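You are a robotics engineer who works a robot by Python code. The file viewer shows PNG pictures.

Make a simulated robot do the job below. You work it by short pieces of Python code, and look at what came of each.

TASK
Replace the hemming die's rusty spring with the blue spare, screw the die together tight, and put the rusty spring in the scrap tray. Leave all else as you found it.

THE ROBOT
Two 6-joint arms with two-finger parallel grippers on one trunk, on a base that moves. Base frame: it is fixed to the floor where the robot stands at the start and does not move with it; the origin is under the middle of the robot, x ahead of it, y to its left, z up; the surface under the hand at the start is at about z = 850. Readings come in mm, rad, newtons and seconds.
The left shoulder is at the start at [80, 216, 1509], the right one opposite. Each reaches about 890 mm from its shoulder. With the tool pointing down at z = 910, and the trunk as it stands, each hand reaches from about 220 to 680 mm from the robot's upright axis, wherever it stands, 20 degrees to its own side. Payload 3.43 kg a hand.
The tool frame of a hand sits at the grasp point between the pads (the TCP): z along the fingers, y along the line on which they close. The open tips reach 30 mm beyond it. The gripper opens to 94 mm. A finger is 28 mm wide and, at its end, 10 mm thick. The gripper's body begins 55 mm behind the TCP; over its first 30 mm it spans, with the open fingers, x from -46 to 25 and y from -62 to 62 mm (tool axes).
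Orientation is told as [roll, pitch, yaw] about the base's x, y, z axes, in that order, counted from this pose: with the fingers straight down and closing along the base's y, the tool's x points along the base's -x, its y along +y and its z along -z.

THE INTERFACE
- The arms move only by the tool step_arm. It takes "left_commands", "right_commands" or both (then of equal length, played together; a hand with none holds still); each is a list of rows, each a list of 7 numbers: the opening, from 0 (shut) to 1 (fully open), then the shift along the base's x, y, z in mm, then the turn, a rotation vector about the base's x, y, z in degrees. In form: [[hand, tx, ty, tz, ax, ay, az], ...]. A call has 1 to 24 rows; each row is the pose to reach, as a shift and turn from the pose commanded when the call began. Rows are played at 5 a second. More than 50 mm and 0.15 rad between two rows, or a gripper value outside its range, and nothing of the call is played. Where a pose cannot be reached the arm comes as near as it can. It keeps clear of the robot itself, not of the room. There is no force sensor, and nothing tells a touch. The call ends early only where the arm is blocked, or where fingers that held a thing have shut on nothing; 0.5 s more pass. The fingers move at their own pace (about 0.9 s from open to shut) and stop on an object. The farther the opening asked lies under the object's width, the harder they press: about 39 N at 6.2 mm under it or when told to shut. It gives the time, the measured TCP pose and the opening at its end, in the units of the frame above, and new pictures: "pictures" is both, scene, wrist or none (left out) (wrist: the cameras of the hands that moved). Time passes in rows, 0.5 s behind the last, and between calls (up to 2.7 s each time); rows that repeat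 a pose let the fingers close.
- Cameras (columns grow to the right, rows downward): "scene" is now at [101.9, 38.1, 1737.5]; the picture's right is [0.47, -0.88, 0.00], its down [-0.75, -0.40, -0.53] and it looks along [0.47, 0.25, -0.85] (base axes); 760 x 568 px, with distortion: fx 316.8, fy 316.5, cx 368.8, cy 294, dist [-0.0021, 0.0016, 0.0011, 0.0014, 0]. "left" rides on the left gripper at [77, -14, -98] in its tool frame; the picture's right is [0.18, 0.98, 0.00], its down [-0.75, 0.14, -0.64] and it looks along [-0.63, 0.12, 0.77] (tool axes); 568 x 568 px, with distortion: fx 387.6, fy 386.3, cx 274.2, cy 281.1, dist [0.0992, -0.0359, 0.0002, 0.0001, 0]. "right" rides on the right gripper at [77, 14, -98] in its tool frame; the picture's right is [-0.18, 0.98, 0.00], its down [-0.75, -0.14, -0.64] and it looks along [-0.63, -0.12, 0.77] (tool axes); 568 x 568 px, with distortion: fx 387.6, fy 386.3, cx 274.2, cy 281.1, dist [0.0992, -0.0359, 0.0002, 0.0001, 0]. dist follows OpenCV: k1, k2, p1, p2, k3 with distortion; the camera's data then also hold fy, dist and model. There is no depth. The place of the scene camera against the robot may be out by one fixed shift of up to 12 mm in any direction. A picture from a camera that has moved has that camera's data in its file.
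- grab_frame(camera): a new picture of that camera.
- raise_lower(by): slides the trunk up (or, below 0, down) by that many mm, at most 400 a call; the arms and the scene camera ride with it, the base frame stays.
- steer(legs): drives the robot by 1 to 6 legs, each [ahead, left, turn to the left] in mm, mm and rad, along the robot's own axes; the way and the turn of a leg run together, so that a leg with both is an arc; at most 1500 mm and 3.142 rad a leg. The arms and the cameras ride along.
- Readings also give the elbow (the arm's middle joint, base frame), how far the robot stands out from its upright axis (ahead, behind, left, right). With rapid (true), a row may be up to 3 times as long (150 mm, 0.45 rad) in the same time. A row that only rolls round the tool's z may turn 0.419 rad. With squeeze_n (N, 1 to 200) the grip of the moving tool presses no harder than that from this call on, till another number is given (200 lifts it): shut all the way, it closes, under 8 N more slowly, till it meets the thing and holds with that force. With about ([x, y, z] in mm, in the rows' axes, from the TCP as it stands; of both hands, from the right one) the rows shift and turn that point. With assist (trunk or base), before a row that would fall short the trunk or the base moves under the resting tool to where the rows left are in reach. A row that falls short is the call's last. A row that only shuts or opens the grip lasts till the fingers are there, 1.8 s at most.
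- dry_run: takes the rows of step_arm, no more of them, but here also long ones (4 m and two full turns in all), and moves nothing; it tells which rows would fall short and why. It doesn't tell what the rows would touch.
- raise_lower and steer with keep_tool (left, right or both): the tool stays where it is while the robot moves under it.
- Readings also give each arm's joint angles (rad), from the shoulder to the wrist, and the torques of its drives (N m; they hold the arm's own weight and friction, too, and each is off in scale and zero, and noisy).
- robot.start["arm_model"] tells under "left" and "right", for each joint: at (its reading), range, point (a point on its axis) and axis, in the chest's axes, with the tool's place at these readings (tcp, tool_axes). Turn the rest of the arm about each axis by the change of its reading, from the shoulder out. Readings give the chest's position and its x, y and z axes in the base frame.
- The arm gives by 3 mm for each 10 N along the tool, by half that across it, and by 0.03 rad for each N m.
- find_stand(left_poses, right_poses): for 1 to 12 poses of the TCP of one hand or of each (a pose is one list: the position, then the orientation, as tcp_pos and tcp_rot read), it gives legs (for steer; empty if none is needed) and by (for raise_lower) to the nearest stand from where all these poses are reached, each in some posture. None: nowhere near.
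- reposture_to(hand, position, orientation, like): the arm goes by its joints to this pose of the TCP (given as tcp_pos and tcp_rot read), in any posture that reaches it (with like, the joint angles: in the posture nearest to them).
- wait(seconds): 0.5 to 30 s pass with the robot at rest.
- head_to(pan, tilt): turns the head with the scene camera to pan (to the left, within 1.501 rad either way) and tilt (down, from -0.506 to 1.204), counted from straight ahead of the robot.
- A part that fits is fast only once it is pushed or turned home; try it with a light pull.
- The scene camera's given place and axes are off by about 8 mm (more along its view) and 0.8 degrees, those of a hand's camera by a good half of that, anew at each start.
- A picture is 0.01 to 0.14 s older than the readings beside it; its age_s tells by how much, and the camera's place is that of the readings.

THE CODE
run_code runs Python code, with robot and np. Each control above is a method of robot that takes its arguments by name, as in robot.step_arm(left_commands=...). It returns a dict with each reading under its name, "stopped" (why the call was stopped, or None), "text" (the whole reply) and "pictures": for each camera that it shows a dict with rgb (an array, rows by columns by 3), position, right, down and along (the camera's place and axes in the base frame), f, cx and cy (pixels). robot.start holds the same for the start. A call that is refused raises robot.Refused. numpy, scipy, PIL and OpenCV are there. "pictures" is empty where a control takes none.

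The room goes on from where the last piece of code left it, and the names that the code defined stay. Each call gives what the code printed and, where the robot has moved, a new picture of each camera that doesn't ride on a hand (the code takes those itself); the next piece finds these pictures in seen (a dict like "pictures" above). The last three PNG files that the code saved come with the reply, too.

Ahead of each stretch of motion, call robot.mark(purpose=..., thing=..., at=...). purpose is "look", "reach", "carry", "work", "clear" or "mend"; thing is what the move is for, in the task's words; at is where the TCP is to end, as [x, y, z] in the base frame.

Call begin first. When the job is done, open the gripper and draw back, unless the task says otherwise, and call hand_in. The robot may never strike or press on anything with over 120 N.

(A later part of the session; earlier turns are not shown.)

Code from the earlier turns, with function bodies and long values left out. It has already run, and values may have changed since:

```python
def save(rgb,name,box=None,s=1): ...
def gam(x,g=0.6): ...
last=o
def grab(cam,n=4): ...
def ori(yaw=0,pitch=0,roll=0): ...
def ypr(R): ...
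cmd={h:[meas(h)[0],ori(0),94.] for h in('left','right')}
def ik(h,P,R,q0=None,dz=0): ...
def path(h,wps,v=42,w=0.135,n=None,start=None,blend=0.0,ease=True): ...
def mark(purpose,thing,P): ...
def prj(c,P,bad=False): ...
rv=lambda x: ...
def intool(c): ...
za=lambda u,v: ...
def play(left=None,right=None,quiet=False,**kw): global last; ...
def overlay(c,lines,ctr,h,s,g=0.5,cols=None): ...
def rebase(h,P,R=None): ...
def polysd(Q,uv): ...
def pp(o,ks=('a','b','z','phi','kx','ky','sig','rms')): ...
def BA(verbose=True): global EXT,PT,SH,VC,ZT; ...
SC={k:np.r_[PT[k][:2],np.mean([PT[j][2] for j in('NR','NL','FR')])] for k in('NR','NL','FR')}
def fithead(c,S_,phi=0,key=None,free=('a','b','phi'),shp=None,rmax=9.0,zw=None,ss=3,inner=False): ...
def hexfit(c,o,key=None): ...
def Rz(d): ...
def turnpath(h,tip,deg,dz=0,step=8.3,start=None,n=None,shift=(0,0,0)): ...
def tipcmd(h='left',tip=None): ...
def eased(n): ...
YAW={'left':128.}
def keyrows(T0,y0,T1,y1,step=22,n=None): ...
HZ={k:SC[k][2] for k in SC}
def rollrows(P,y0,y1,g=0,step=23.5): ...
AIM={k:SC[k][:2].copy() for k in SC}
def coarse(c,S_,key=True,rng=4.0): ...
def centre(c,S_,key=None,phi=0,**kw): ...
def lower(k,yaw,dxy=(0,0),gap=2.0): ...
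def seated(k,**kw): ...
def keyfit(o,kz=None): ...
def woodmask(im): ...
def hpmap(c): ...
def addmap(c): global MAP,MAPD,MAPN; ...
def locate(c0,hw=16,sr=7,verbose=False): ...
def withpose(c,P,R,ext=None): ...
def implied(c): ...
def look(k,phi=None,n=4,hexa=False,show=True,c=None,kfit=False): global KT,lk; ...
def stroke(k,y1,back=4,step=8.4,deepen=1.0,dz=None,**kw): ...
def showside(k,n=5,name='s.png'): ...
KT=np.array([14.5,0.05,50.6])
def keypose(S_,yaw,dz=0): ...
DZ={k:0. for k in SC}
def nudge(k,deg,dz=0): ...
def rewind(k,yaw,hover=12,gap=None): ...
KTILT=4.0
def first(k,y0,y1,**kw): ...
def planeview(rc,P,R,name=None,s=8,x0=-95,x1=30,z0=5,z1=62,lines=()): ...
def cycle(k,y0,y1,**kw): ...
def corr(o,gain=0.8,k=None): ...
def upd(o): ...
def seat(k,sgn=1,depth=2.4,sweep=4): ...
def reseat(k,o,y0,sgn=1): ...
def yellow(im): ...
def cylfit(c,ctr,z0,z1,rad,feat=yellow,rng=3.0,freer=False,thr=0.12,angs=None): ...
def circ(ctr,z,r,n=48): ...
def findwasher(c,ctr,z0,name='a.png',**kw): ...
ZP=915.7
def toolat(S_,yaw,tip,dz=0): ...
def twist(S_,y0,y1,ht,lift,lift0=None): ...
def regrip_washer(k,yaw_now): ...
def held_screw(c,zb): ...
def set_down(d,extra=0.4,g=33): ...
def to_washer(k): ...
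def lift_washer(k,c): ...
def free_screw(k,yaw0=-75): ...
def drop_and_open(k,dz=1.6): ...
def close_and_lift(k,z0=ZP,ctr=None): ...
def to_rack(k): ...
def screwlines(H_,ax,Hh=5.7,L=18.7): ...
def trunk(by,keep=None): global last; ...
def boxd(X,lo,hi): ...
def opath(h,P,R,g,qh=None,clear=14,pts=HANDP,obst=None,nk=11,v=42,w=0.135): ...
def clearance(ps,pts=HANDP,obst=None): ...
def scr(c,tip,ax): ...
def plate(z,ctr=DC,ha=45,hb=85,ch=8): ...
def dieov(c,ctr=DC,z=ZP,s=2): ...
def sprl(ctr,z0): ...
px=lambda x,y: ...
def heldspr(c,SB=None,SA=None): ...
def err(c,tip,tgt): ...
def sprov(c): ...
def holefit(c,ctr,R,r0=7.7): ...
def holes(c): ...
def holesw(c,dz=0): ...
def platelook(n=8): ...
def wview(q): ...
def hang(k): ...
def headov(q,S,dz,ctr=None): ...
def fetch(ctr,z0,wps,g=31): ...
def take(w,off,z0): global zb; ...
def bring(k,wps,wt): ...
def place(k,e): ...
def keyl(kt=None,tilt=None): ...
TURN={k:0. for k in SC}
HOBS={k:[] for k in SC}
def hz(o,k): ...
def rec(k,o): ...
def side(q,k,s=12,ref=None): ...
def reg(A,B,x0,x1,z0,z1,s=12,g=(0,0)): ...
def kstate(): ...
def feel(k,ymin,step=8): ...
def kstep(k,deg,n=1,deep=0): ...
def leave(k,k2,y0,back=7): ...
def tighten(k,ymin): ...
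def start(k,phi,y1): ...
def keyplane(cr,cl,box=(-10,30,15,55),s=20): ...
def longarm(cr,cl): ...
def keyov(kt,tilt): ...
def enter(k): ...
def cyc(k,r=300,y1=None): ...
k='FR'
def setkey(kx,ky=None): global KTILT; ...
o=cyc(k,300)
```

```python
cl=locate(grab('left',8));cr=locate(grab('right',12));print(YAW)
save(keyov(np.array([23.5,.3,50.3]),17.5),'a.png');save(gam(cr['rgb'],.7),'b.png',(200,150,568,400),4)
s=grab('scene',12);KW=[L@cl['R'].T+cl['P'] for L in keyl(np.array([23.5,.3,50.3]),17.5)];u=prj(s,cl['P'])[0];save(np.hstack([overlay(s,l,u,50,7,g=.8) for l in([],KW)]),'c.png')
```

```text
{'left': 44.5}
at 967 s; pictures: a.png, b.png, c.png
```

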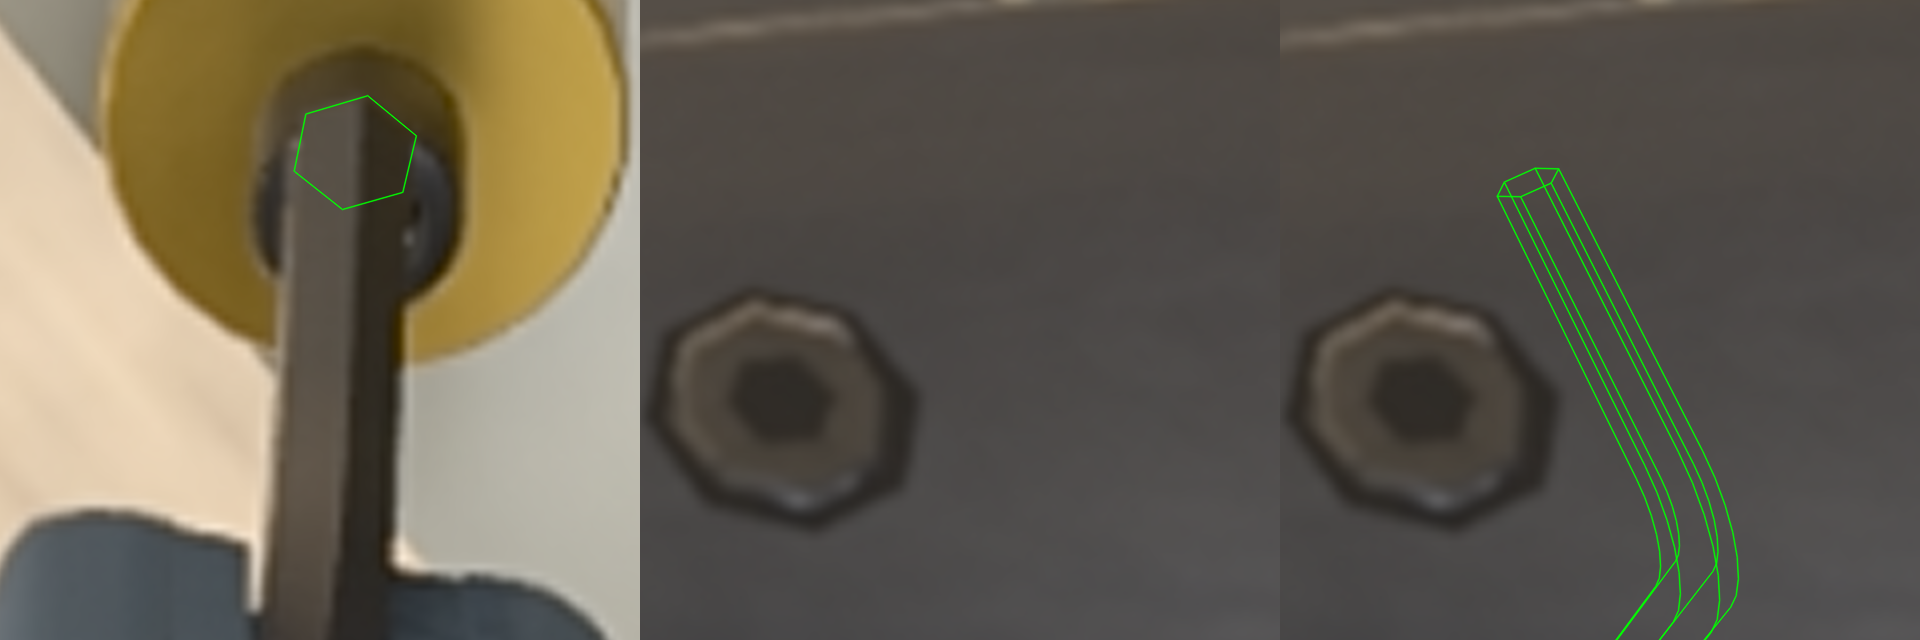

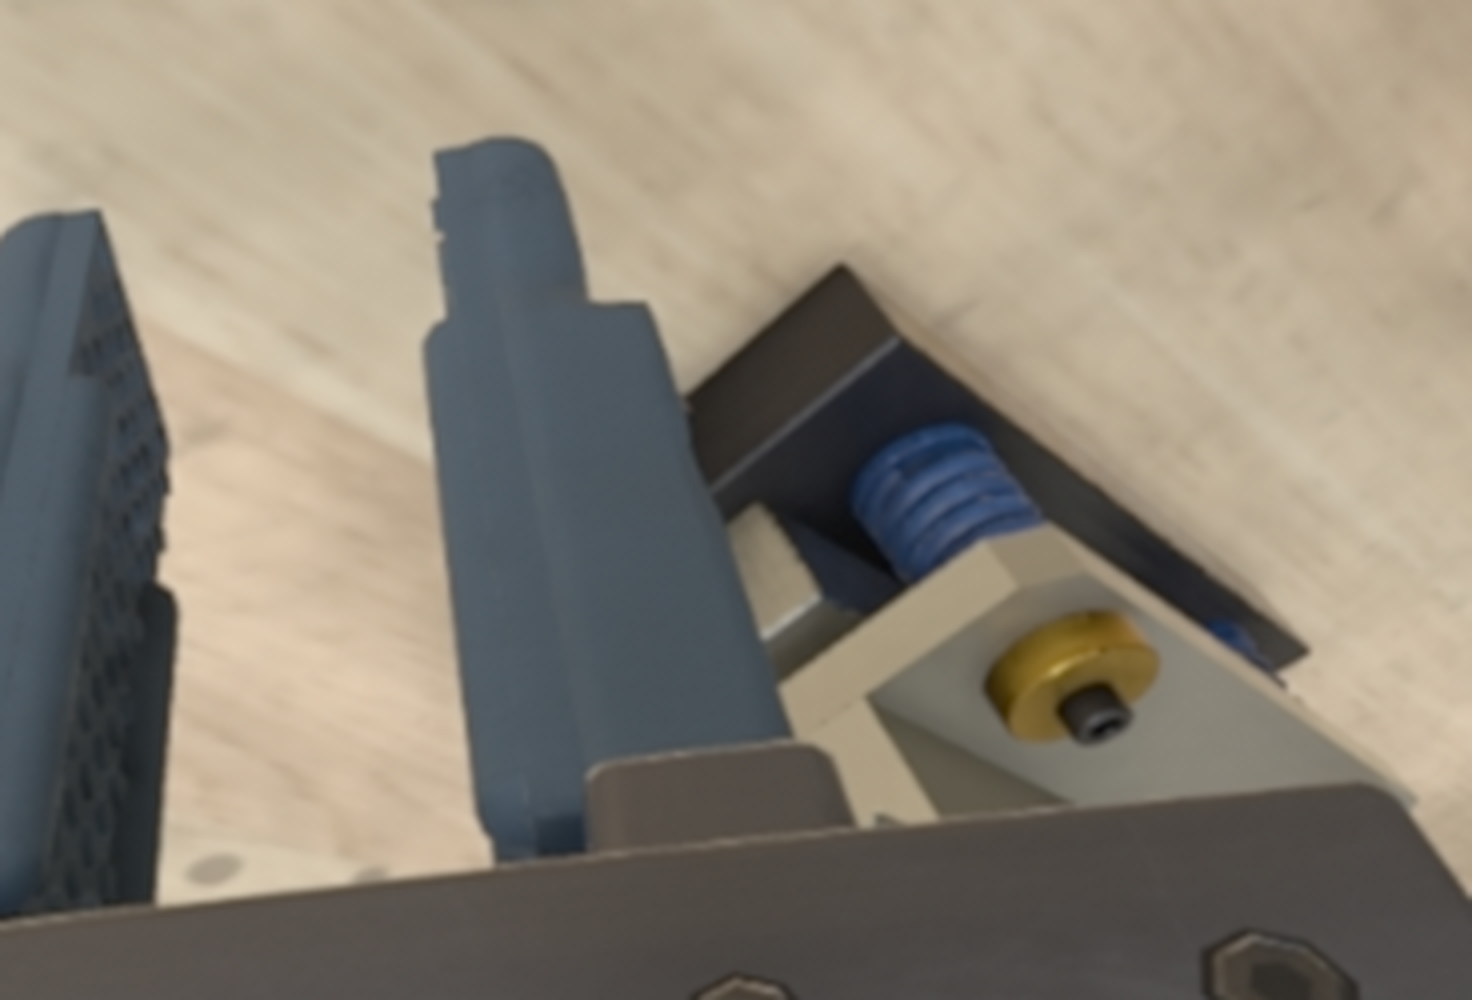

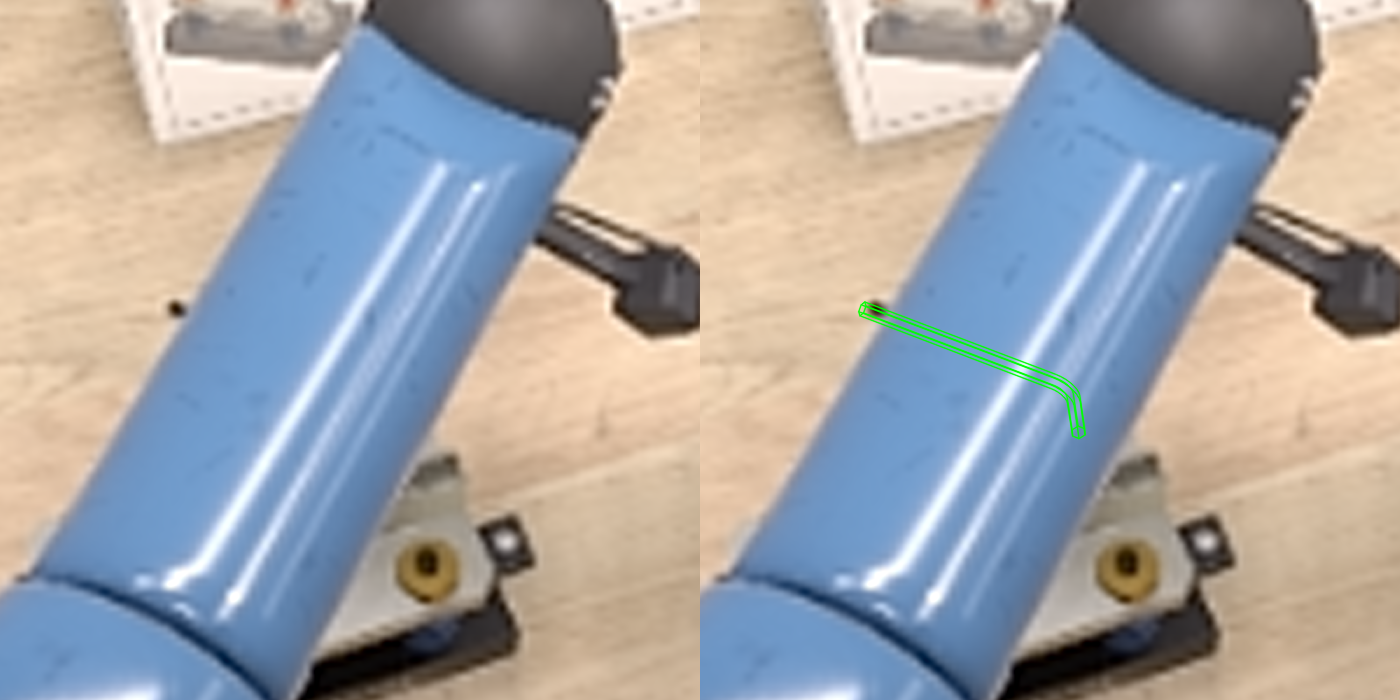

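```python
def setkey(kx,ky=None):
    global KTILT
    KT[0]=kx;KT[1]=KT[1] if ky is None else ky;KTILT=17.8+(kx-23.5)*0.6;KT[2]=49.7
setkey(23.45,0.25)
for dz in(0,-20,-35):
    qq=np.array(last['left_joint angles']);out=[]
    for y in range(105,-207,-15):
        qq[3]=max(qq[3],.5);qq,e_,m=ik('left',*keypose(np.r_[AIM['FR'],926],y),qq,dz);out.append((y,round(qq[3],2),e_))
    print(dz,[(y,float(a),b) for y,a,b in out[:9]],m)
```

```text
0 [(105, 0.22, 2.95), (90, 0.43, 0.0), (75, 0.62, 0.0), (60, 0.77, 0.0), (45, 0.89, 0.0), (30, 1.0, 0.0), (15, 1.08, 0.0), (0, 1.15, 0.0), (-15, 1.2, 0.0)] 0.183
-20 [(105, 0.44, 0.0), (90, 0.6, 0.0), (75, 0.74, 0.0), (60, 0.86, 0.0), (45, 0.97, 0.0), (30, 1.07, 0.0), (15, 1.15, 0.0), (0, 1.21, 0.0), (-15, 1.26, 0.0)] 0.259
-35 [(105, 0.57, 0.0), (90, 0.69, 0.0), (75, 0.8, 0.0), (60, 0.92, 0.0), (45, 1.02, 0.0), (30, 1.11, 0.0), (15, 1.19, 0.0), (0, 1.25, 0.0), (-15, 1.3, 0.0)] 0.273
at 967 s; pictures: none, as the robot has not moved
```

```python
P0,Ra,_=cmd['left']
P1,R1=keypose(np.r_[SC[k][:2]-[1.0,-0.4],HZ[k]+2.8],44)
mark('mend','screw',P1)
play(left=[(P0+[0,0,3],Ra,0),(P0+[0,0,6],Ra,0)]+path('left',[(P1,R1,0)],n=2,start=(P0+[0,0,6],Ra,0)),quiet=True);YAW['left']=44
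def keytip(q):
    R_=[fithead(q['c'],q['S'],0,KT+[d,0,0],free=('kx','ky'),shp=dict(sig=.5),rmax=10.5) for d in(-1,0,1.2,2.4)]
    print('  tip fits',[(round(r['kx'],2),round(r['ky'],2),round(r['rms'],2)) for r in R_]);b=min(R_,key=lambda r:r['rms']);return np.array([b['kx'],b['ky']])
q=look(k,n=6);print(keytip(q))
```

```text
FR S-SC [-0.294  0.184] socket-tip [ 0.497  0.031 -2.56 ] q 0.42  tip-cmd [ 0.209 -0.247 -0.24 ] tau [1.55, 18.74, -0.41, 5.83, -0.41, 0.01, -0.07] 4.2
  tip fits [(np.float64(23.2), np.float64(-0.14), np.float64(8.58)), (np.float64(23.19), np.float64(-0.14), np.float64(8.58)), (np.float64(23.19), np.float64(-0.14), np.float64(8.58)), (np.float64(23.19), np.float64(-0.14), np.float64(8.58))]
[23.2   -0.144]
at 968 s; pictures: scene, a.png
```

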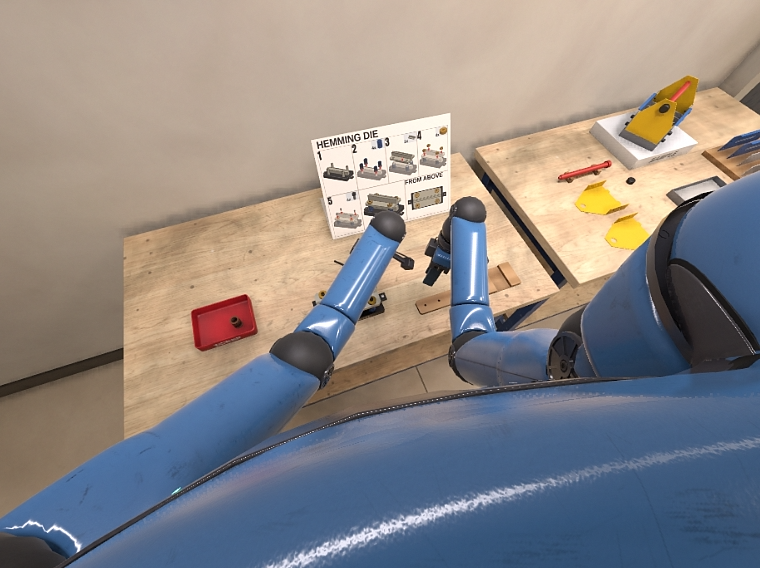

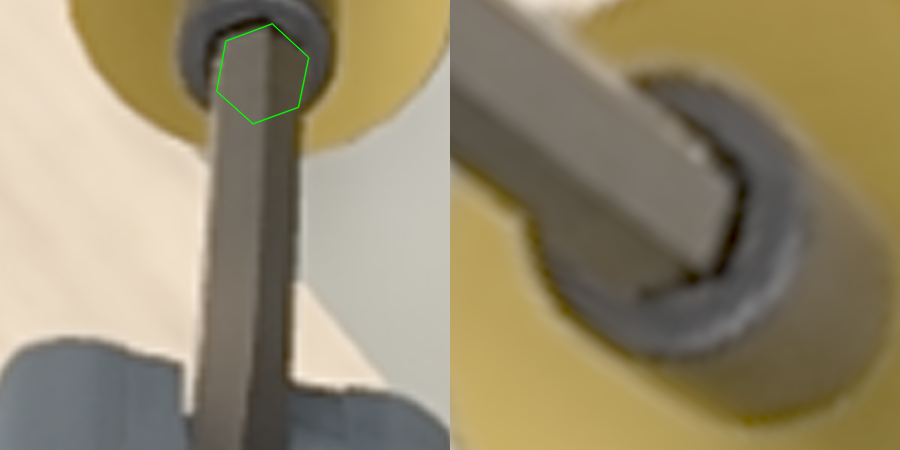

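```python
setkey(23.2,0.0);DZ['FR']=0.5
def keytip(q):
    R_=[fithead(q['c'],q['S'],0,KT+[d,0,0],free=('kx','ky'),shp=dict(sig=.5),rmax=10.5) for d in(0,1.3,2.6)]
    print('  tip fits',np.round([(r['kx'],r['ky'],r['rms']) for r in R_],2).tolist());b=min(R_,key=lambda r:r['rms']);return np.array([b['kx'],b['ky']])
def enter(k):
    q=look(k,show='b.png');assert abs(keytip(q)[0]-KT[0])<0.9,'key shifted?'
    o=seat(k,-1,sweep=2.5,depth=2.4)
    if o['d'][2]<1.3: o=nudge(k,3,-0.5)
    assert o['d'][2]>1.3
    assert abs((o['c']['R'].T@np.r_[o['d'][:2],0])[0])<0.9,'key shifted'
def cyc(k,r=300,y1=None):
    ye=YAW['left']+r;y1=YAW['left'] if y1 is None else y1
    rewind(k,ye+9,gap=3.2);enter(k)
    stroke(k,y1,back=YAW['left']-ye,deepen=0.1);TURN[k]+=ye-y1;o=look(k);upd(o);rec(k,o);return o
enter(k);stroke(k,-207,back=YAW['left']-35,deepen=0.1);TURN[k]+=242;o=look(k);upd(o);rec(k,o)
print([(y,ik('left',*keypose(tipcmd(),y))[2]) for y in(-207,-210,-213,-216)])
```

```text
FR S-SC [-0.27   0.193] socket-tip [ 0.161  0.065 -2.609] q 0.42  tip-cmd [ 0.224 -0.257 -0.267] tau [1.55, 18.74, -0.41, 5.83, -0.41, 0.01, -0.07] 4.2
  tip fits [[23.19, -0.14, 8.29], [23.19, -0.14, 8.29], [23.19, -0.14, 8.29]]
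FR S-SC [-0.272  0.231] socket-tip [ 0.186  0.092 -2.639] q 0.42  tip-cmd [ 0.198 -0.247 -0.237] tau [1.55, 18.74, -0.41, 5.83, -0.41, 0.01, -0.07] 4.2
FR S-SC [-0.205  0.3  ] socket-tip [-0.818 -0.109  0.543] q 0.42  tip-cmd [0.966 0.035 1.607] tau [1.35, 17.02, -0.31, 5.05, 0.33, 0.88, -0.07] 4.3
   tip-SC [0.614 0.41 ]
FR S-SC [-0.221 -0.086] socket-tip [-0.757 -0.484  3.457] q 0.38  tip-cmd [ 0.889  0.024 -0.807] tau [1.22, 17.09, -0.43, 5.58, -0.06, 0.14, -0.09] 4.2
INFEASIBLE left [631.689 243.228 982.374] [173.958 -17.62    0.   ] [-0.664  1.015  0.     0.218  0.162 -1.49  -2.617] 1.76 0.183
Traceback (most recent call last):
  File "code192", line 15, in <module>
    enter(k);stroke(k,-207,back=YAW['left']-35,deepen=0.1);TURN[k]+=242;o=look(k);upd(o);rec(k,o)
             ~~~~~~^^^^^^^^^^^^^^^^^^^^^^^^^^^^^^^^^^^^^^^
  File "code45", line 30, in stroke
    mark('work','screw',ps[-1][0]);play(left=ps,quiet=True,**kw);YAW['left']=y1;HZ[k]+=dz
                                   ~~~~^^^^^^^^^^^^^^^^^^^^^^^^^
  File "code17", line 15, in play
    assert feasible(h,H[h]); H[h]+=[H[h][-1]]*(n-len(H[h]))
           ~~~~~~~~^^^^^^^^
AssertionError
at 970 s; pictures: scene, b.png, c.png
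```

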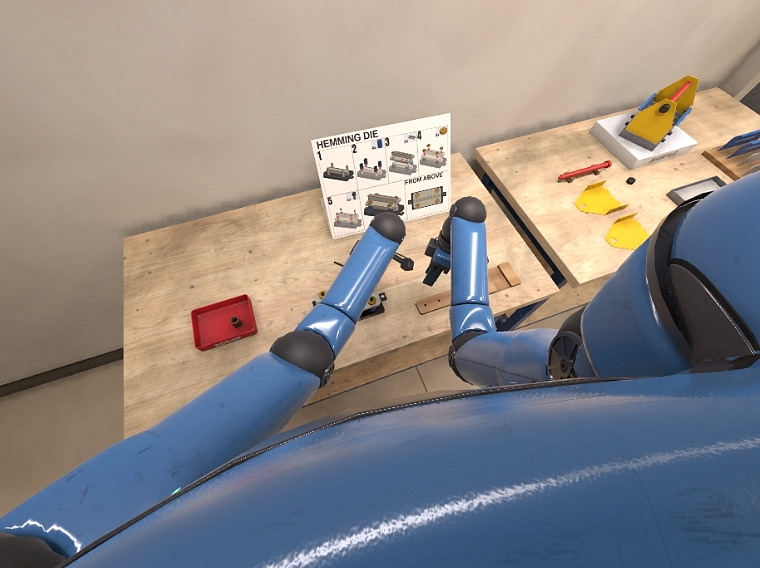

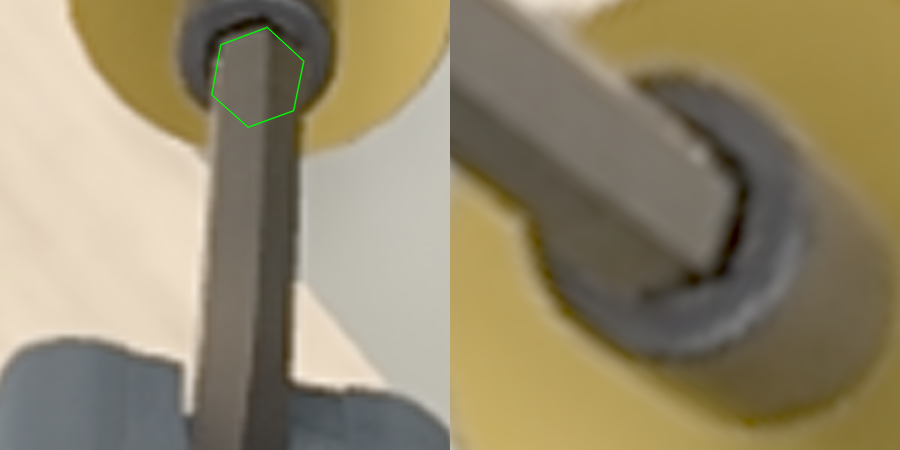

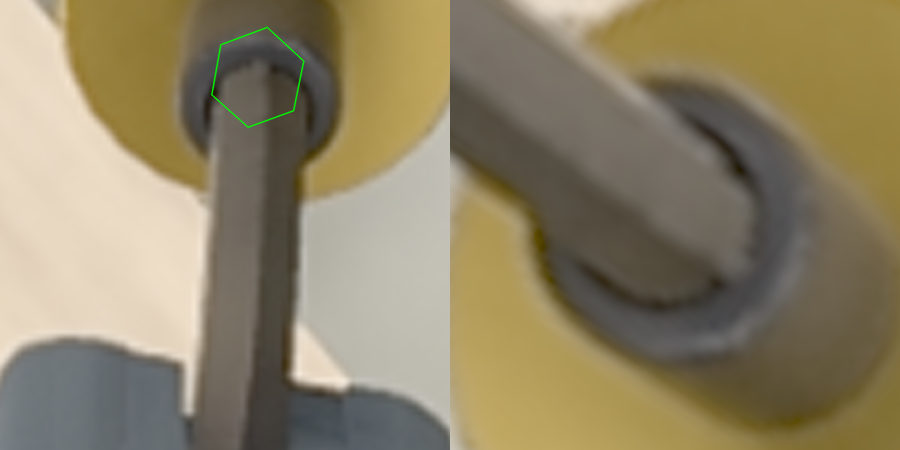

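```python
stroke(k,-160,back=YAW['left']-35,deepen=-0.2);TURN[k]+=195;o=look(k);upd(o);rec(k,o)
rewind(k,89,gap=5);trunk(-30,keep='left')
q=look(k,n=6);print(keytip(q))
```

```text
FR S-SC [-0.359 -0.389] socket-tip [ 0.634 -0.228  3.248] q 0.38  tip-cmd [-0.693 -1.161 -0.798] tau [2.94, 18.73, -0.4, 5.32, -0.35, 0.14, -0.09] 4.2
   end offset [0.495 0.428] KT [23.415  0.    49.7  ]
   turned 1114.5 seen height 2.53 model 1.86
trunk -29.799999999999955 None []
left t 981.1 pos [640.238 248.601 989.2  ] ypr [ 88.694 -17.876   0.115] err [ 1.396 -1.032 -1.079] [ 0.129  0.107 -0.271] open 4.2 
   q [-0.782, 0.834, 0.0, 0.707, -0.227, -1.756, 2.313] tau [2.01, 20.3, -0.28, 5.51, -0.23, -0.12, -0.07] chest z 1448.5
right t 981.1 pos [586.276  62.472 930.   ] ypr [50.077 -8.881 12.032] err [ 1.276 -0.528 -0.9  ] [-0.071  0.101  0.082] open 28.5 
   q [0.419, 0.206, 0.0, 1.566, 0.22, -1.927, -1.25] tau [1.16, 10.19, -0.77, 7.37, 0.35, -0.19, -0.23] chest z 1448.5
FR S-SC [0.051 0.292] socket-tip [-1.202 -0.537 -5.196] q 0.43  tip-cmd [ 1.553 -0.171  0.196] tau [2.01, 20.3, -0.28, 5.51, -0.23, -0.12, -0.07] 4.2
  tip fits [[24.84, -0.05, 4.9], [24.84, -0.05, 4.9], [24.84, -0.05, 4.9]]
[24.843 -0.049]
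at 981 s; pictures: scene, a.png
```

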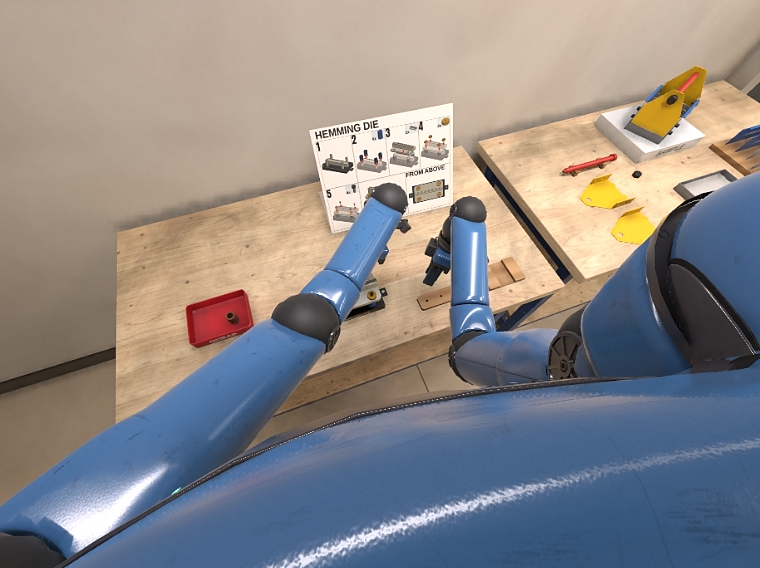

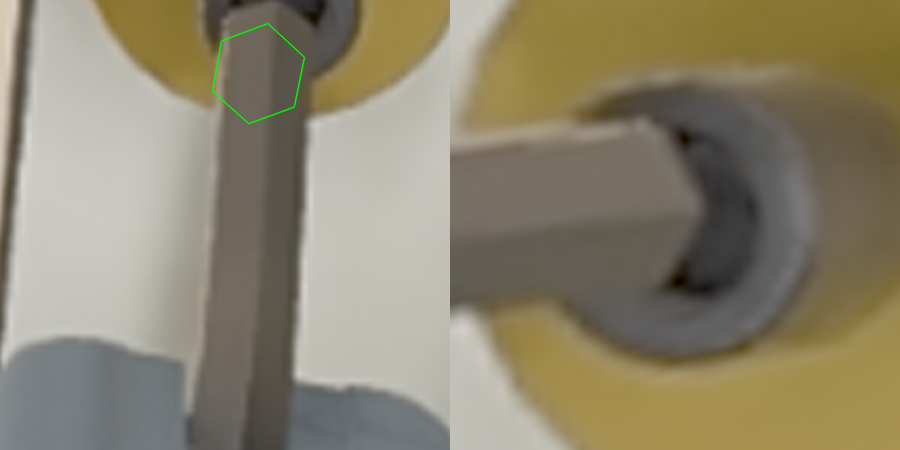

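```python
KTnow=np.array([25.1,0,48.9]);TAU=21.
Rr=ori(115)@rv([0,4.7,0]);TIPW=np.array([647.5,263,ZP+0.25]);KTnew=np.array([13.9,0,49.])
Pf=TIPW-Rr@KTnew;Ph=Pf+[0,0,42]
P0,Ra,_=cmd['left']
ps=path('left',[(P0+[0,0,12],Ra,0),(Ph,Rr,0)],v=12,w=0.11,blend=.5)
KP_=np.array([KTnow,KTnow+rv([0,TAU,0])@[-93,0,-30.1]])
for P,R,g in ps: print(np.round(P+KP_@R.T,1).tolist())
FT=np.array([[x,y,30.4] for x in(-14,14) for y in(-13,13)],float);print(np.round(Pf+FT@Rr.T,1))
assert min((P+KP_@R.T)[1,2] for P,R,g in ps)>942
mark('mend','hex key',Pf);play(left=ps);YAW['left']=115
cl=locate(grab('left',6));print(cl['P']-Ph)
s=grab('scene',12);KW=[L@cl['R'].T+cl['P'] for L in keyl(KTnow,TAU)];u=prj(s,np.array([630,300,950.]))[0];save(np.hstack([overlay(s,l,u,40,8,g=.8) for l in([],KW)]+[overlay(intool(cl),keyl(KTnow,TAU)[6:7],(277,140),40,8,g=.7)]),'c.png')
```

```text
[[638.7, 240.6, 942.1], [640.3, 335.2, 966.9]]
[[639.5, 241.4, 948.5], [637.6, 336.6, 970.4]]
[[641.3, 242.9, 950.0], [632.0, 339.0, 965.6]]
[[643.4, 244.7, 951.6], [626.6, 340.6, 960.8]]
[[645.8, 246.8, 953.5], [621.7, 341.5, 956.1]]
[[648.3, 249.0, 955.6], [617.1, 341.6, 951.7]]
[[651.0, 251.6, 957.9], [613.0, 341.1, 947.5]]
[[652.2, 252.9, 959.0], [611.3, 340.7, 945.8]]
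[[646.9 295.1 932.2]
 [623.3 284.1 932.2]
 [658.7 269.8 934.5]
 [635.1 258.8 934.5]]
left t 983.0 pos [ 641.078  279.633 1006.3  ] ypr [114.706   4.469  -0.057] err [1.129 0.439 0.654] [ 0.234  0.045 -0.289] open 4.2 
   q [-0.646, 0.543, 0.0, 1.312, 0.037, -1.784, 2.658] tau [1.83, 17.32, -0.39, 5.95, 0.1, 0.23, -0.09] chest z 1448.5
[-0.044  1.316  0.503]
at 983 s; pictures: scene, c.png
```

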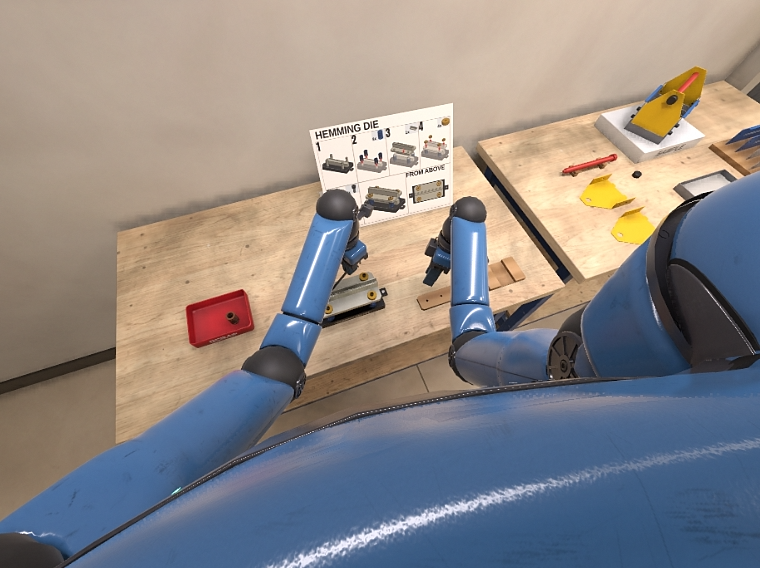

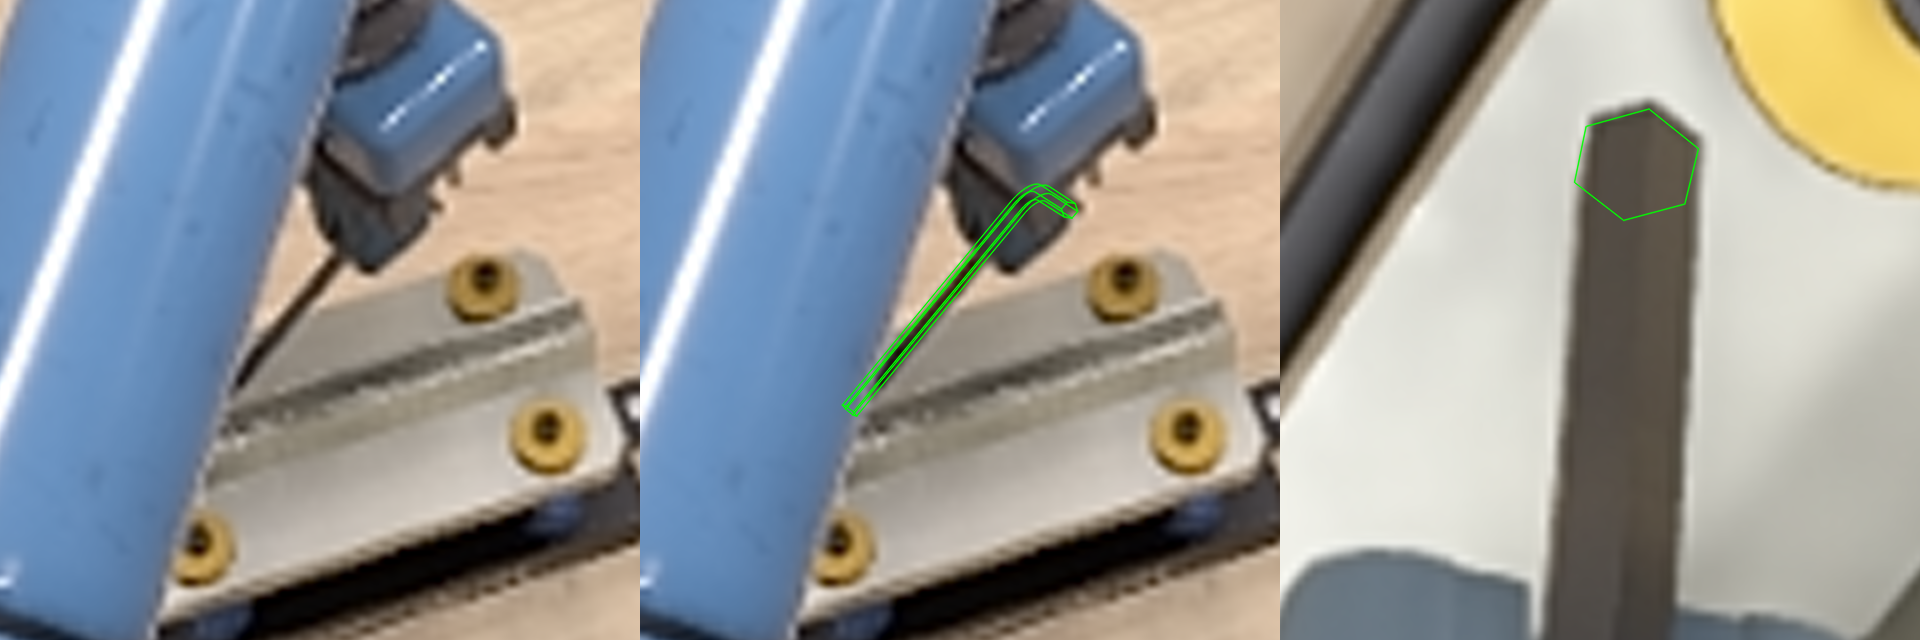

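```python
t0=np.array(last['left_joint torques'])
play(left=path('left',[(Pf+[0,0,4],Rr,0)],v=5.5))
cl=locate(grab('left',6));print(cl['P']-cmd['left'][0],ypr(cl['R']),np.array(last['left_joint torques'])-t0)
def tipon(cl,x): d=cl['R'];return np.array([x,0,(ZP+.25-cl['P'][2]-d[2,0]*x)/d[2,2]])
kt=tipon(cl,13.9);print(kt)
def reseatview(cl,kt,tau):
    s=grab('scene',12);KW=[L@cl['R'].T+cl['P'] for L in keyl(kt,tau)];u=prj(s,np.array([630,300,950.]))[0];save(np.hstack([overlay(s,l,u,40,8,g=.8) for l in([],KW)]+[overlay(intool(cl),keyl(kt,tau)[6:7],(277,165),40,8,g=.7)]),'c.png')
reseatview(cl,kt,0)
```

```text
left t 985.0 pos [640.894 278.758 968.7  ] ypr [114.821   4.011   0.   ] err [ 0.946 -0.436  1.054] [ 0.625  0.29  -0.179] open 3.9 
   q [-0.649, 0.541, 0.0, 1.197, 0.033, -1.676, 2.658] tau [3.12, 14.7, -0.3, 5.32, -0.23, 0.58, -0.24] chest z 1447.3
[ 0.38  -0.748  0.902] [114.848   3.998  -0.131] [ 1.29 -2.62  0.09 -0.63 -0.33  0.35 -0.15]
[13.9    0.    53.698]
at 985 s; pictures: scene, c.png
```

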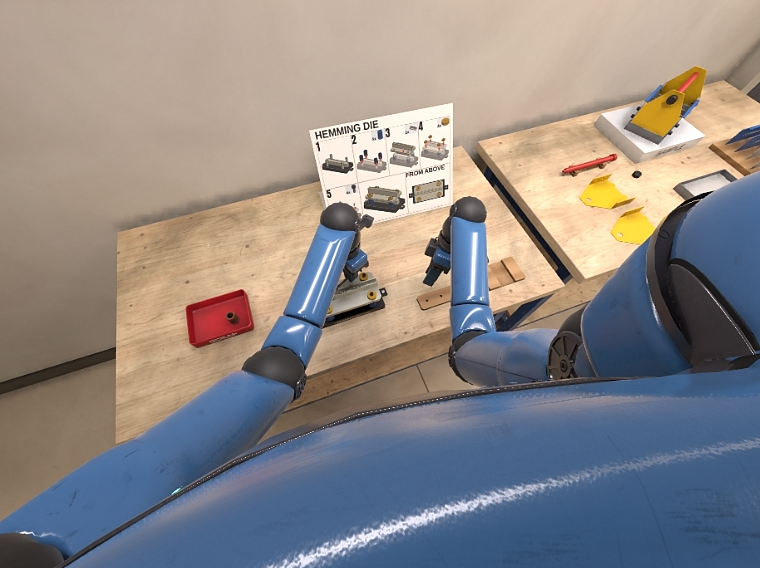

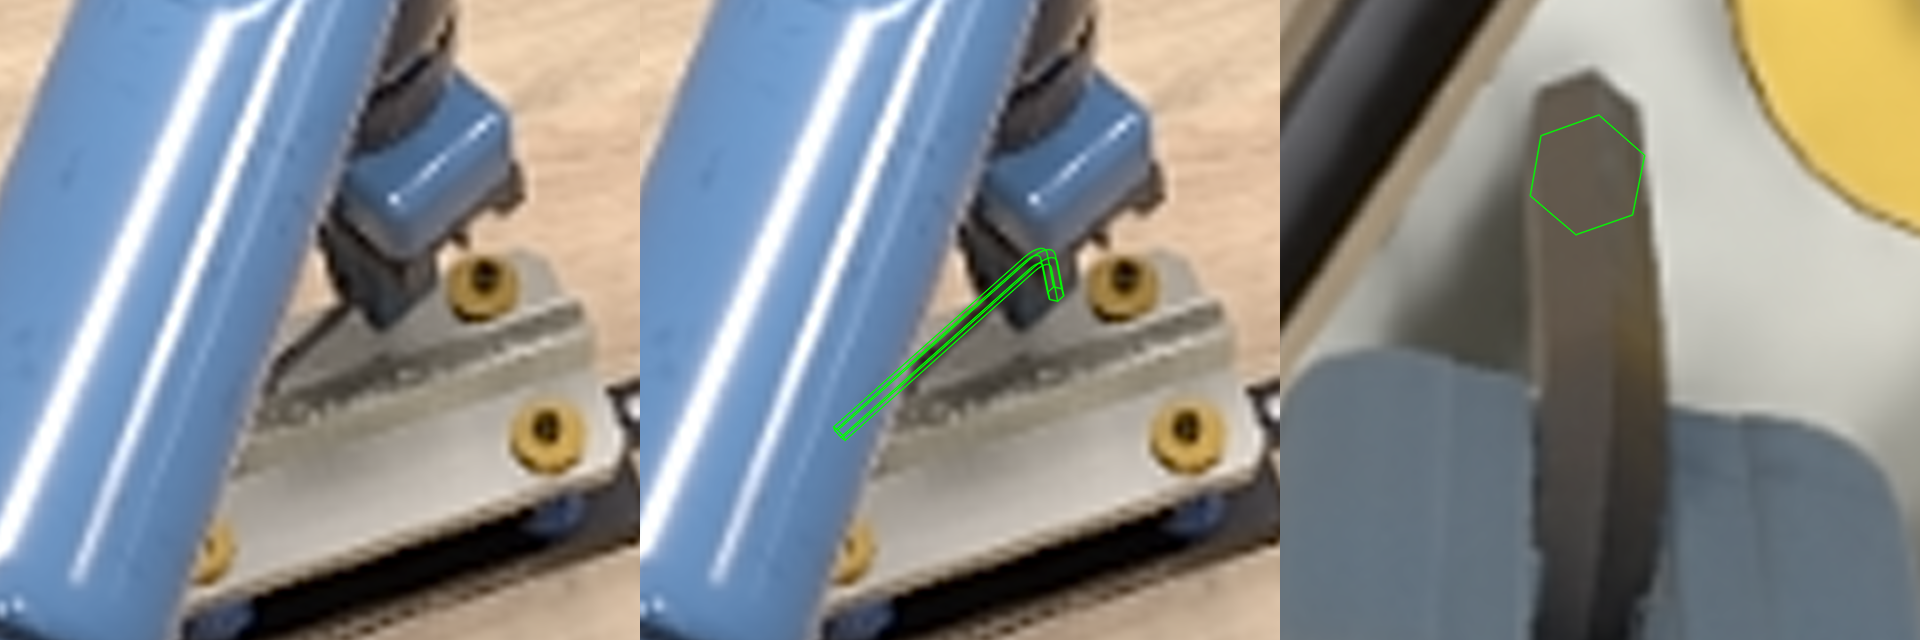

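```python
P0=cmd['left'][0].copy();ux=Rr[:,0]*[1,1,0]
play(left=[(P0+ux*x-[0,0,z],Rr,0) for x,z in((0,1.5),(.5,3),(2,4.5),(3.5,6),(5,7.3),(6.2,8.2))],squeeze_n=7)
cl=locate(grab('left',6));print(cl['P']-cmd['left'][0],ypr(cl['R']),np.array(last['left_joint torques'])-t0)
kt=tipon(cl,12.5);print(kt,cl['P']+cl['R']@kt);reseatview(cl,kt,0)
```

```text
left t 986.7 pos [643.356 273.718 962.7  ] ypr [114.935   4.927  -0.172] err [0.796 0.124 3.254] [-0.134 -0.251 -0.05 ] open 5.0 
   q [-0.651, 0.545, 0.0, 1.169, 0.038, -1.635, 2.66] tau [1.35, 14.36, -0.3, 4.21, 0.31, 0.41, -0.1] chest z 1448.6
[0.737 1.052 2.985] [114.876   5.014  -0.371] [-0.48 -2.96  0.09 -1.74  0.21  0.18 -0.01]
[12.5    0.    47.757] [650.572 259.693 915.95 ]
at 987 s; pictures: scene, c.png
```

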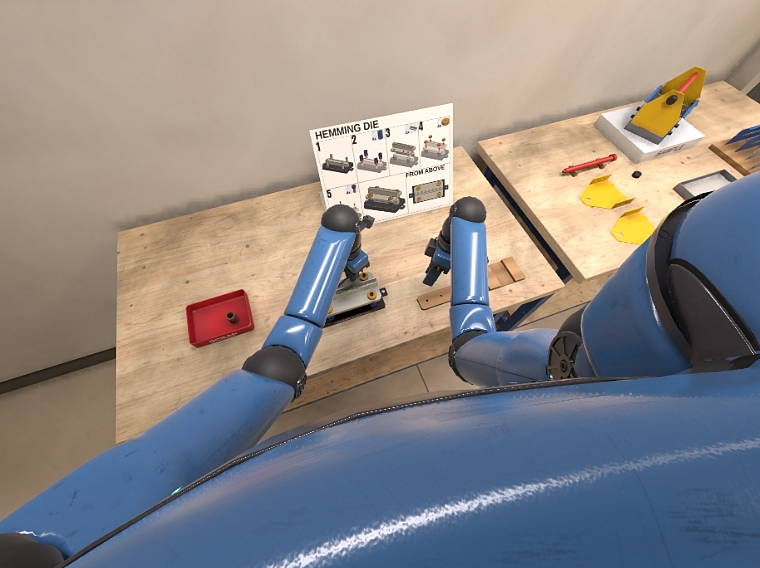

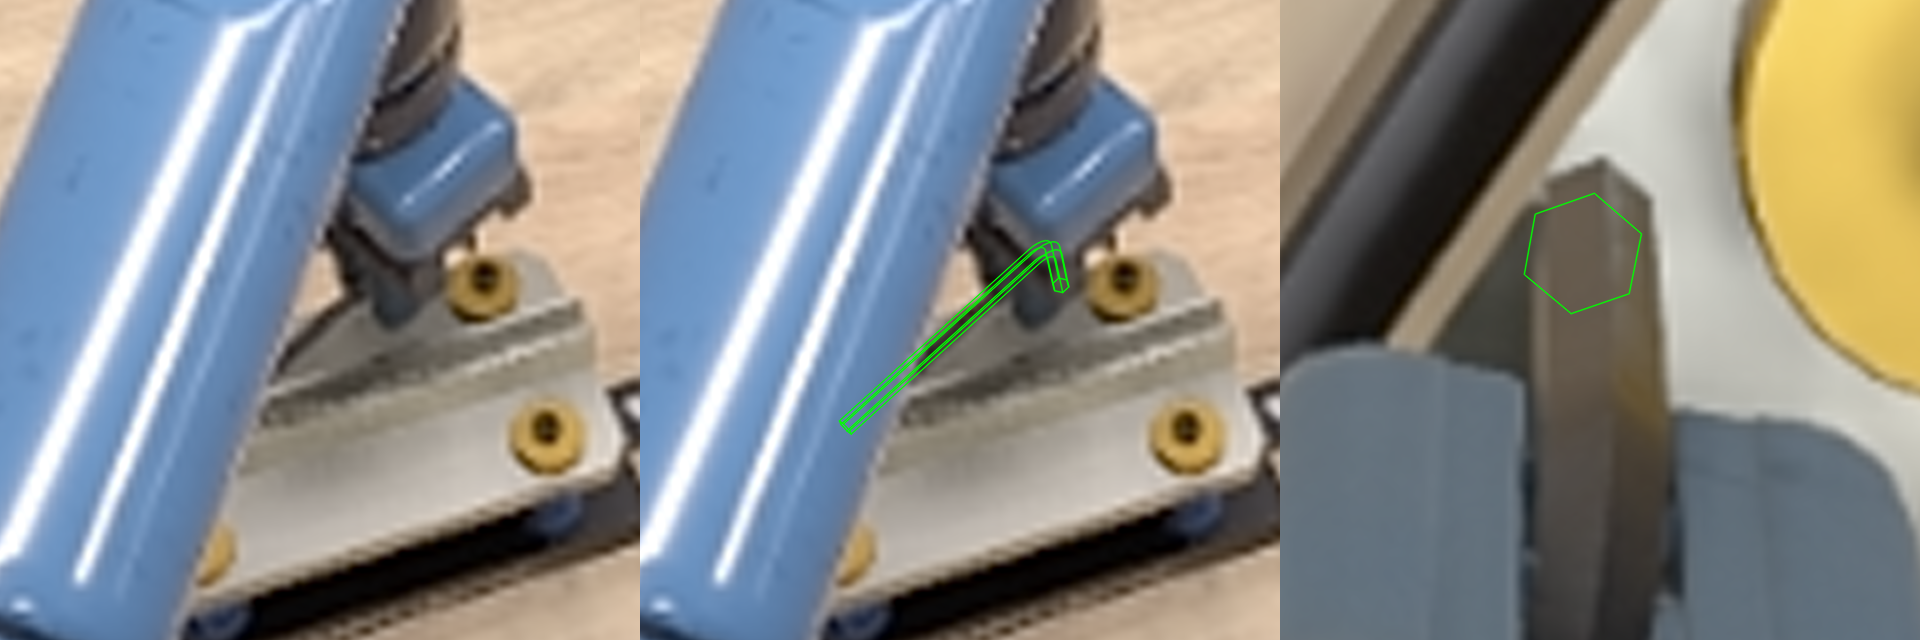

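```python
def setkey(kx,ky=None):
    global KTILT
    KT[0]=kx;KT[1]=KT[1] if ky is None else ky;KTILT=0.3+(kx-14.2)*1.2;KT[2]=47.8
setkey(14.2,0.1)
P0=cmd['left'][0].copy();P1,R1=keypose(np.r_[SC[k][:2]-[1.2,-0.4],HZ[k]+3.8],89)
ps=[(P0+[0,0,z],Rr,0) for z in(0.5,1.5,3,7,14)]
ps+=path('left',[(np.r_[P0[:2],P1[2]+4],Rr,0),(P1+[0,0,4],R1,0),(P1,R1,0)],v=8,w=0.13,start=ps[-1],blend=.4)
mark('reach','screw',P1-[0,0,6]);play(left=ps,squeeze_n=200);YAW['left']=89
q=look(k,n=6);print(keytip(q))
```

```text
left t 989.6 pos [639.401 255.722 983.2  ] ypr [88.866 -0.516  0.   ] err [ 1.24  -0.108  0.719] [ 0.216 -0.004 -0.134] open 4.3 
   q [-0.698, 0.634, 0.0, 1.084, -0.007, -1.721, 2.246] tau [2.35, 18.09, -0.34, 5.96, -0.01, -0.02, -0.15] chest z 1447.6
FR S-SC [-0.09  -0.083] socket-tip [ 0.203 -0.343 -3.628] q 0.5  tip-cmd [ 0.907 -0.14  -0.172] tau [2.35, 18.09, -0.34, 5.96, -0.01, -0.02, -0.15] 4.3
  tip fits [[14.26, 0.23, 7.48], [14.26, 0.24, 7.48], [14.26, 0.23, 7.48]]
[14.257  0.233]
at 990 s; pictures: scene, a.png
```

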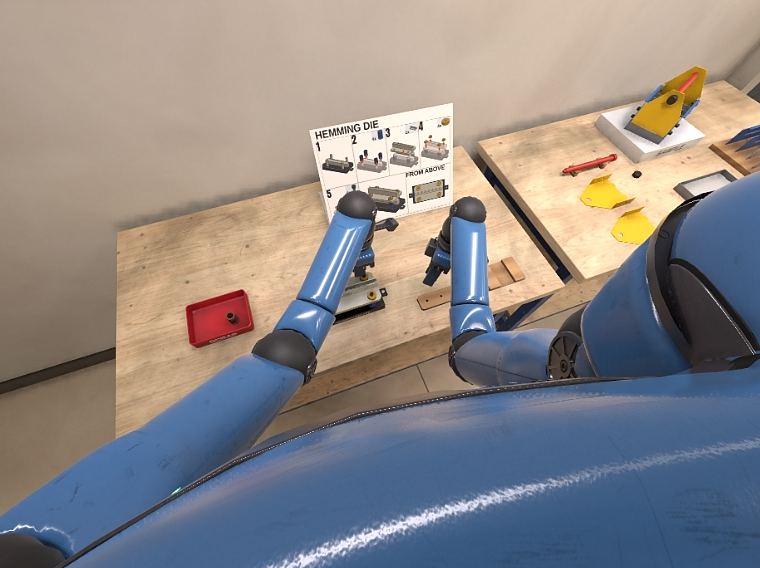

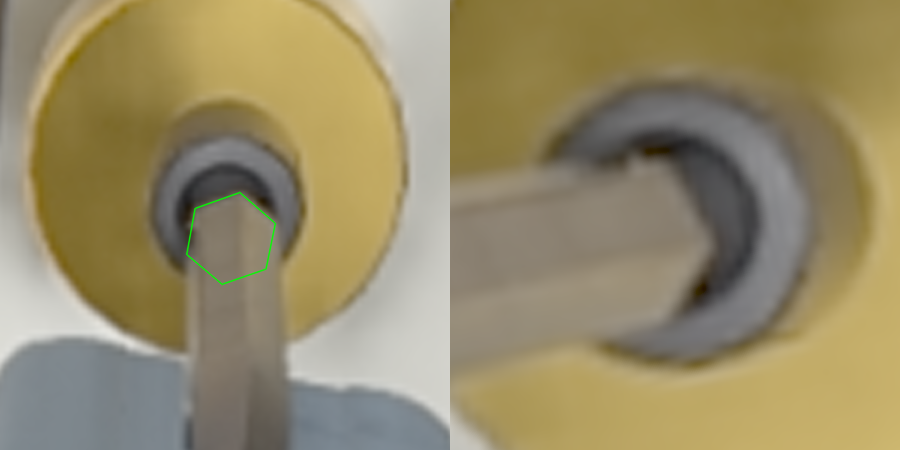

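```python
setkey(14.15,0.25);DZ['FR']=0.3
def enter(k):
    q=look(k,show='b.png');assert abs(keytip(q)[0]-KT[0])<0.9,'key shifted?'
    o=seat(k,-1,sweep=3,depth=2.4)
    if o['d'][2]<1.3: o=nudge(k,-3,-0.3)
    if o['d'][2]<1.3: o=nudge(k,7,0)
    assert o['d'][2]>1.3
    assert abs((o['c']['R'].T@np.r_[o['d'][:2],0])[0])<0.9,'key shifted'
def cyc(k,r=300,y1=None):
    ye=YAW['left']+r;y1=YAW['left'] if y1 is None else y1
    rewind(k,ye+7.5,gap=2.8);enter(k)
    stroke(k,y1,back=YAW['left']-ye,deepen=0.1);TURN[k]+=ye-y1;o=look(k);upd(o);rec(k,o);return o
enter(k);stroke(k,-206,back=YAW['left']-80,deepen=0.1);TURN[k]+=286;o=look(k);upd(o);rec(k,o)
o=cyc(k,240)
assert HOBS[k][-1][2]<1.7
o=tighten(k,-206)
```

```text
FR S-SC [-0.11  -0.066] socket-tip [ 0.348 -0.382 -3.631] q 0.5  tip-cmd [ 0.891 -0.136 -0.169] tau [2.35, 18.09, -0.34, 5.96, -0.01, -0.02, -0.15] 4.3
  tip fits [[14.25, 0.24, 7.5], [14.25, 0.24, 7.5], [14.25, 0.24, 7.5]]
FR S-SC [-0.098 -0.078] socket-tip [ 0.349 -0.387 -3.626] q 0.5  tip-cmd [ 0.902 -0.144 -0.174] tau [2.35, 18.09, -0.34, 5.96, -0.01, -0.02, -0.15] 4.3
FR S-SC [-0.123 -0.105] socket-tip [-0.039 -0.063  2.465] q 0.49  tip-cmd [ 0.92  -0.256 -0.215] tau [2.23, 17.98, -0.49, 5.75, 0.07, 0.15, -0.12] 4.3
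   tip-SC [-0.084 -0.043]
FR S-SC [-0.079  0.24 ] socket-tip [ 0.07  -0.104  2.315] q 0.37  tip-cmd [ 0.15  -0.656  0.035] tau [3.22, 16.7, -0.39, 5.72, -0.62, -0.12, -0.05] 4.3
   end offset [0.109 0.062] KT [14.15  0.25 47.8 ]
   turned 1400.5 seen height 1.4 model 1.06
FR S-SC [-0.202 -0.032] socket-tip [-1.314 -0.699 -2.171] q 0.53  tip-cmd [ 1.412 -0.333 -0.629] tau [1.65, 18.64, -0.41, 6.37, -0.01, 0.08, -0.1] 4.3
  tip fits [[14.24, 0.23, 8.46], [14.24, 0.22, 8.46], [14.24, 0.23, 8.46]]
FR S-SC [-0.21  -0.006] socket-tip [-1.303 -0.68  -2.213] q 0.53  tip-cmd [ 1.393 -0.326 -0.587] tau [1.65, 18.64, -0.41, 6.37, -0.01, 0.08, -0.1] 4.3
FR S-SC [-0.301 -0.042] socket-tip [-0.189 -0.272  2.414] q 0.52  tip-cmd [ 1.177 -0.235 -0.164] tau [3.55, 17.5, -0.29, 6.06, -0.42, -0.15, -0.16] 4.3
   tip-SC [-0.112  0.231]
FR S-SC [-0.048  0.269] socket-tip [ 0.05  -0.17   2.298] q 0.4  tip-cmd [ 0.201 -0.561  0.052] tau [3.88, 17.45, -0.37, 6.71, -0.49, -0.15, -0.13] 4.3
   end offset [0.12 0.13] KT [14.15  0.25 47.8 ]
   turned 1640.5 seen height 0.67 model 0.4
FR S-SC [ 0.04  -0.013] socket-tip [-0.357 -0.937 -2.719] q 0.5  tip-cmd [ 0.696 -0.076 -0.081] tau [2.01, 17.3, -0.4, 6.54, 0.02, 0.08, -0.18] 4.3
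  tip fits [[14.26, 0.38, 8.0], [14.26, 0.38, 8.0], [14.26, 0.38, 8.0]]
FR S-SC [ 0.038 -0.016] socket-tip [-0.357 -0.937 -2.712] q 0.5  tip-cmd [ 0.695 -0.079 -0.088] tau [2.01, 17.3, -0.4, 6.54, 0.02, 0.08, -0.18] 4.3
FR S-SC [ 0.046 -0.109] socket-tip [-0.064 -0.263  2.431] q 0.51  tip-cmd [ 0.694 -0.122 -0.181] tau [2.45, 17.05, -0.39, 5.5, -0.17, -0.08, -0.09] 4.3
   tip-SC [0.111 0.154]
FR S-SC [ 0.055 -0.096] socket-tip [ 0.22  -0.087  2.416] q 0.39  tip-cmd [ 0.135 -1.008 -0.066] tau [2.56, 17.72, -0.54, 6.02, -0.11, -0.05, -0.63] 4.5
   end offset [-0.006  0.237] KT [13.864  0.25  47.8  ]
   turned 1845.0 seen height 0.05 model -0.17
  at 1845.0 -0.63 4.5 0.4346237305362469
  yaw -126.5 turned 1861.0 tau7 -0.8 open 4.5 lag 0.91
  yaw -142.5 turned 1877.0 tau7 -0.96 open 4.6 lag 1.21
FR S-SC [0.225 0.1  ] socket-tip [0.582 0.299 2.399] q 0.47  tip-cmd [ 0.044 -0.93  -0.05 ] tau [2.76, 17.49, -0.43, 5.23, -0.15, -0.11, -0.96] 4.6
   turned 1877.0 seen height -0.82 model -0.26
at 1025 s; pictures: scene, b.png, c.png, a.png
```

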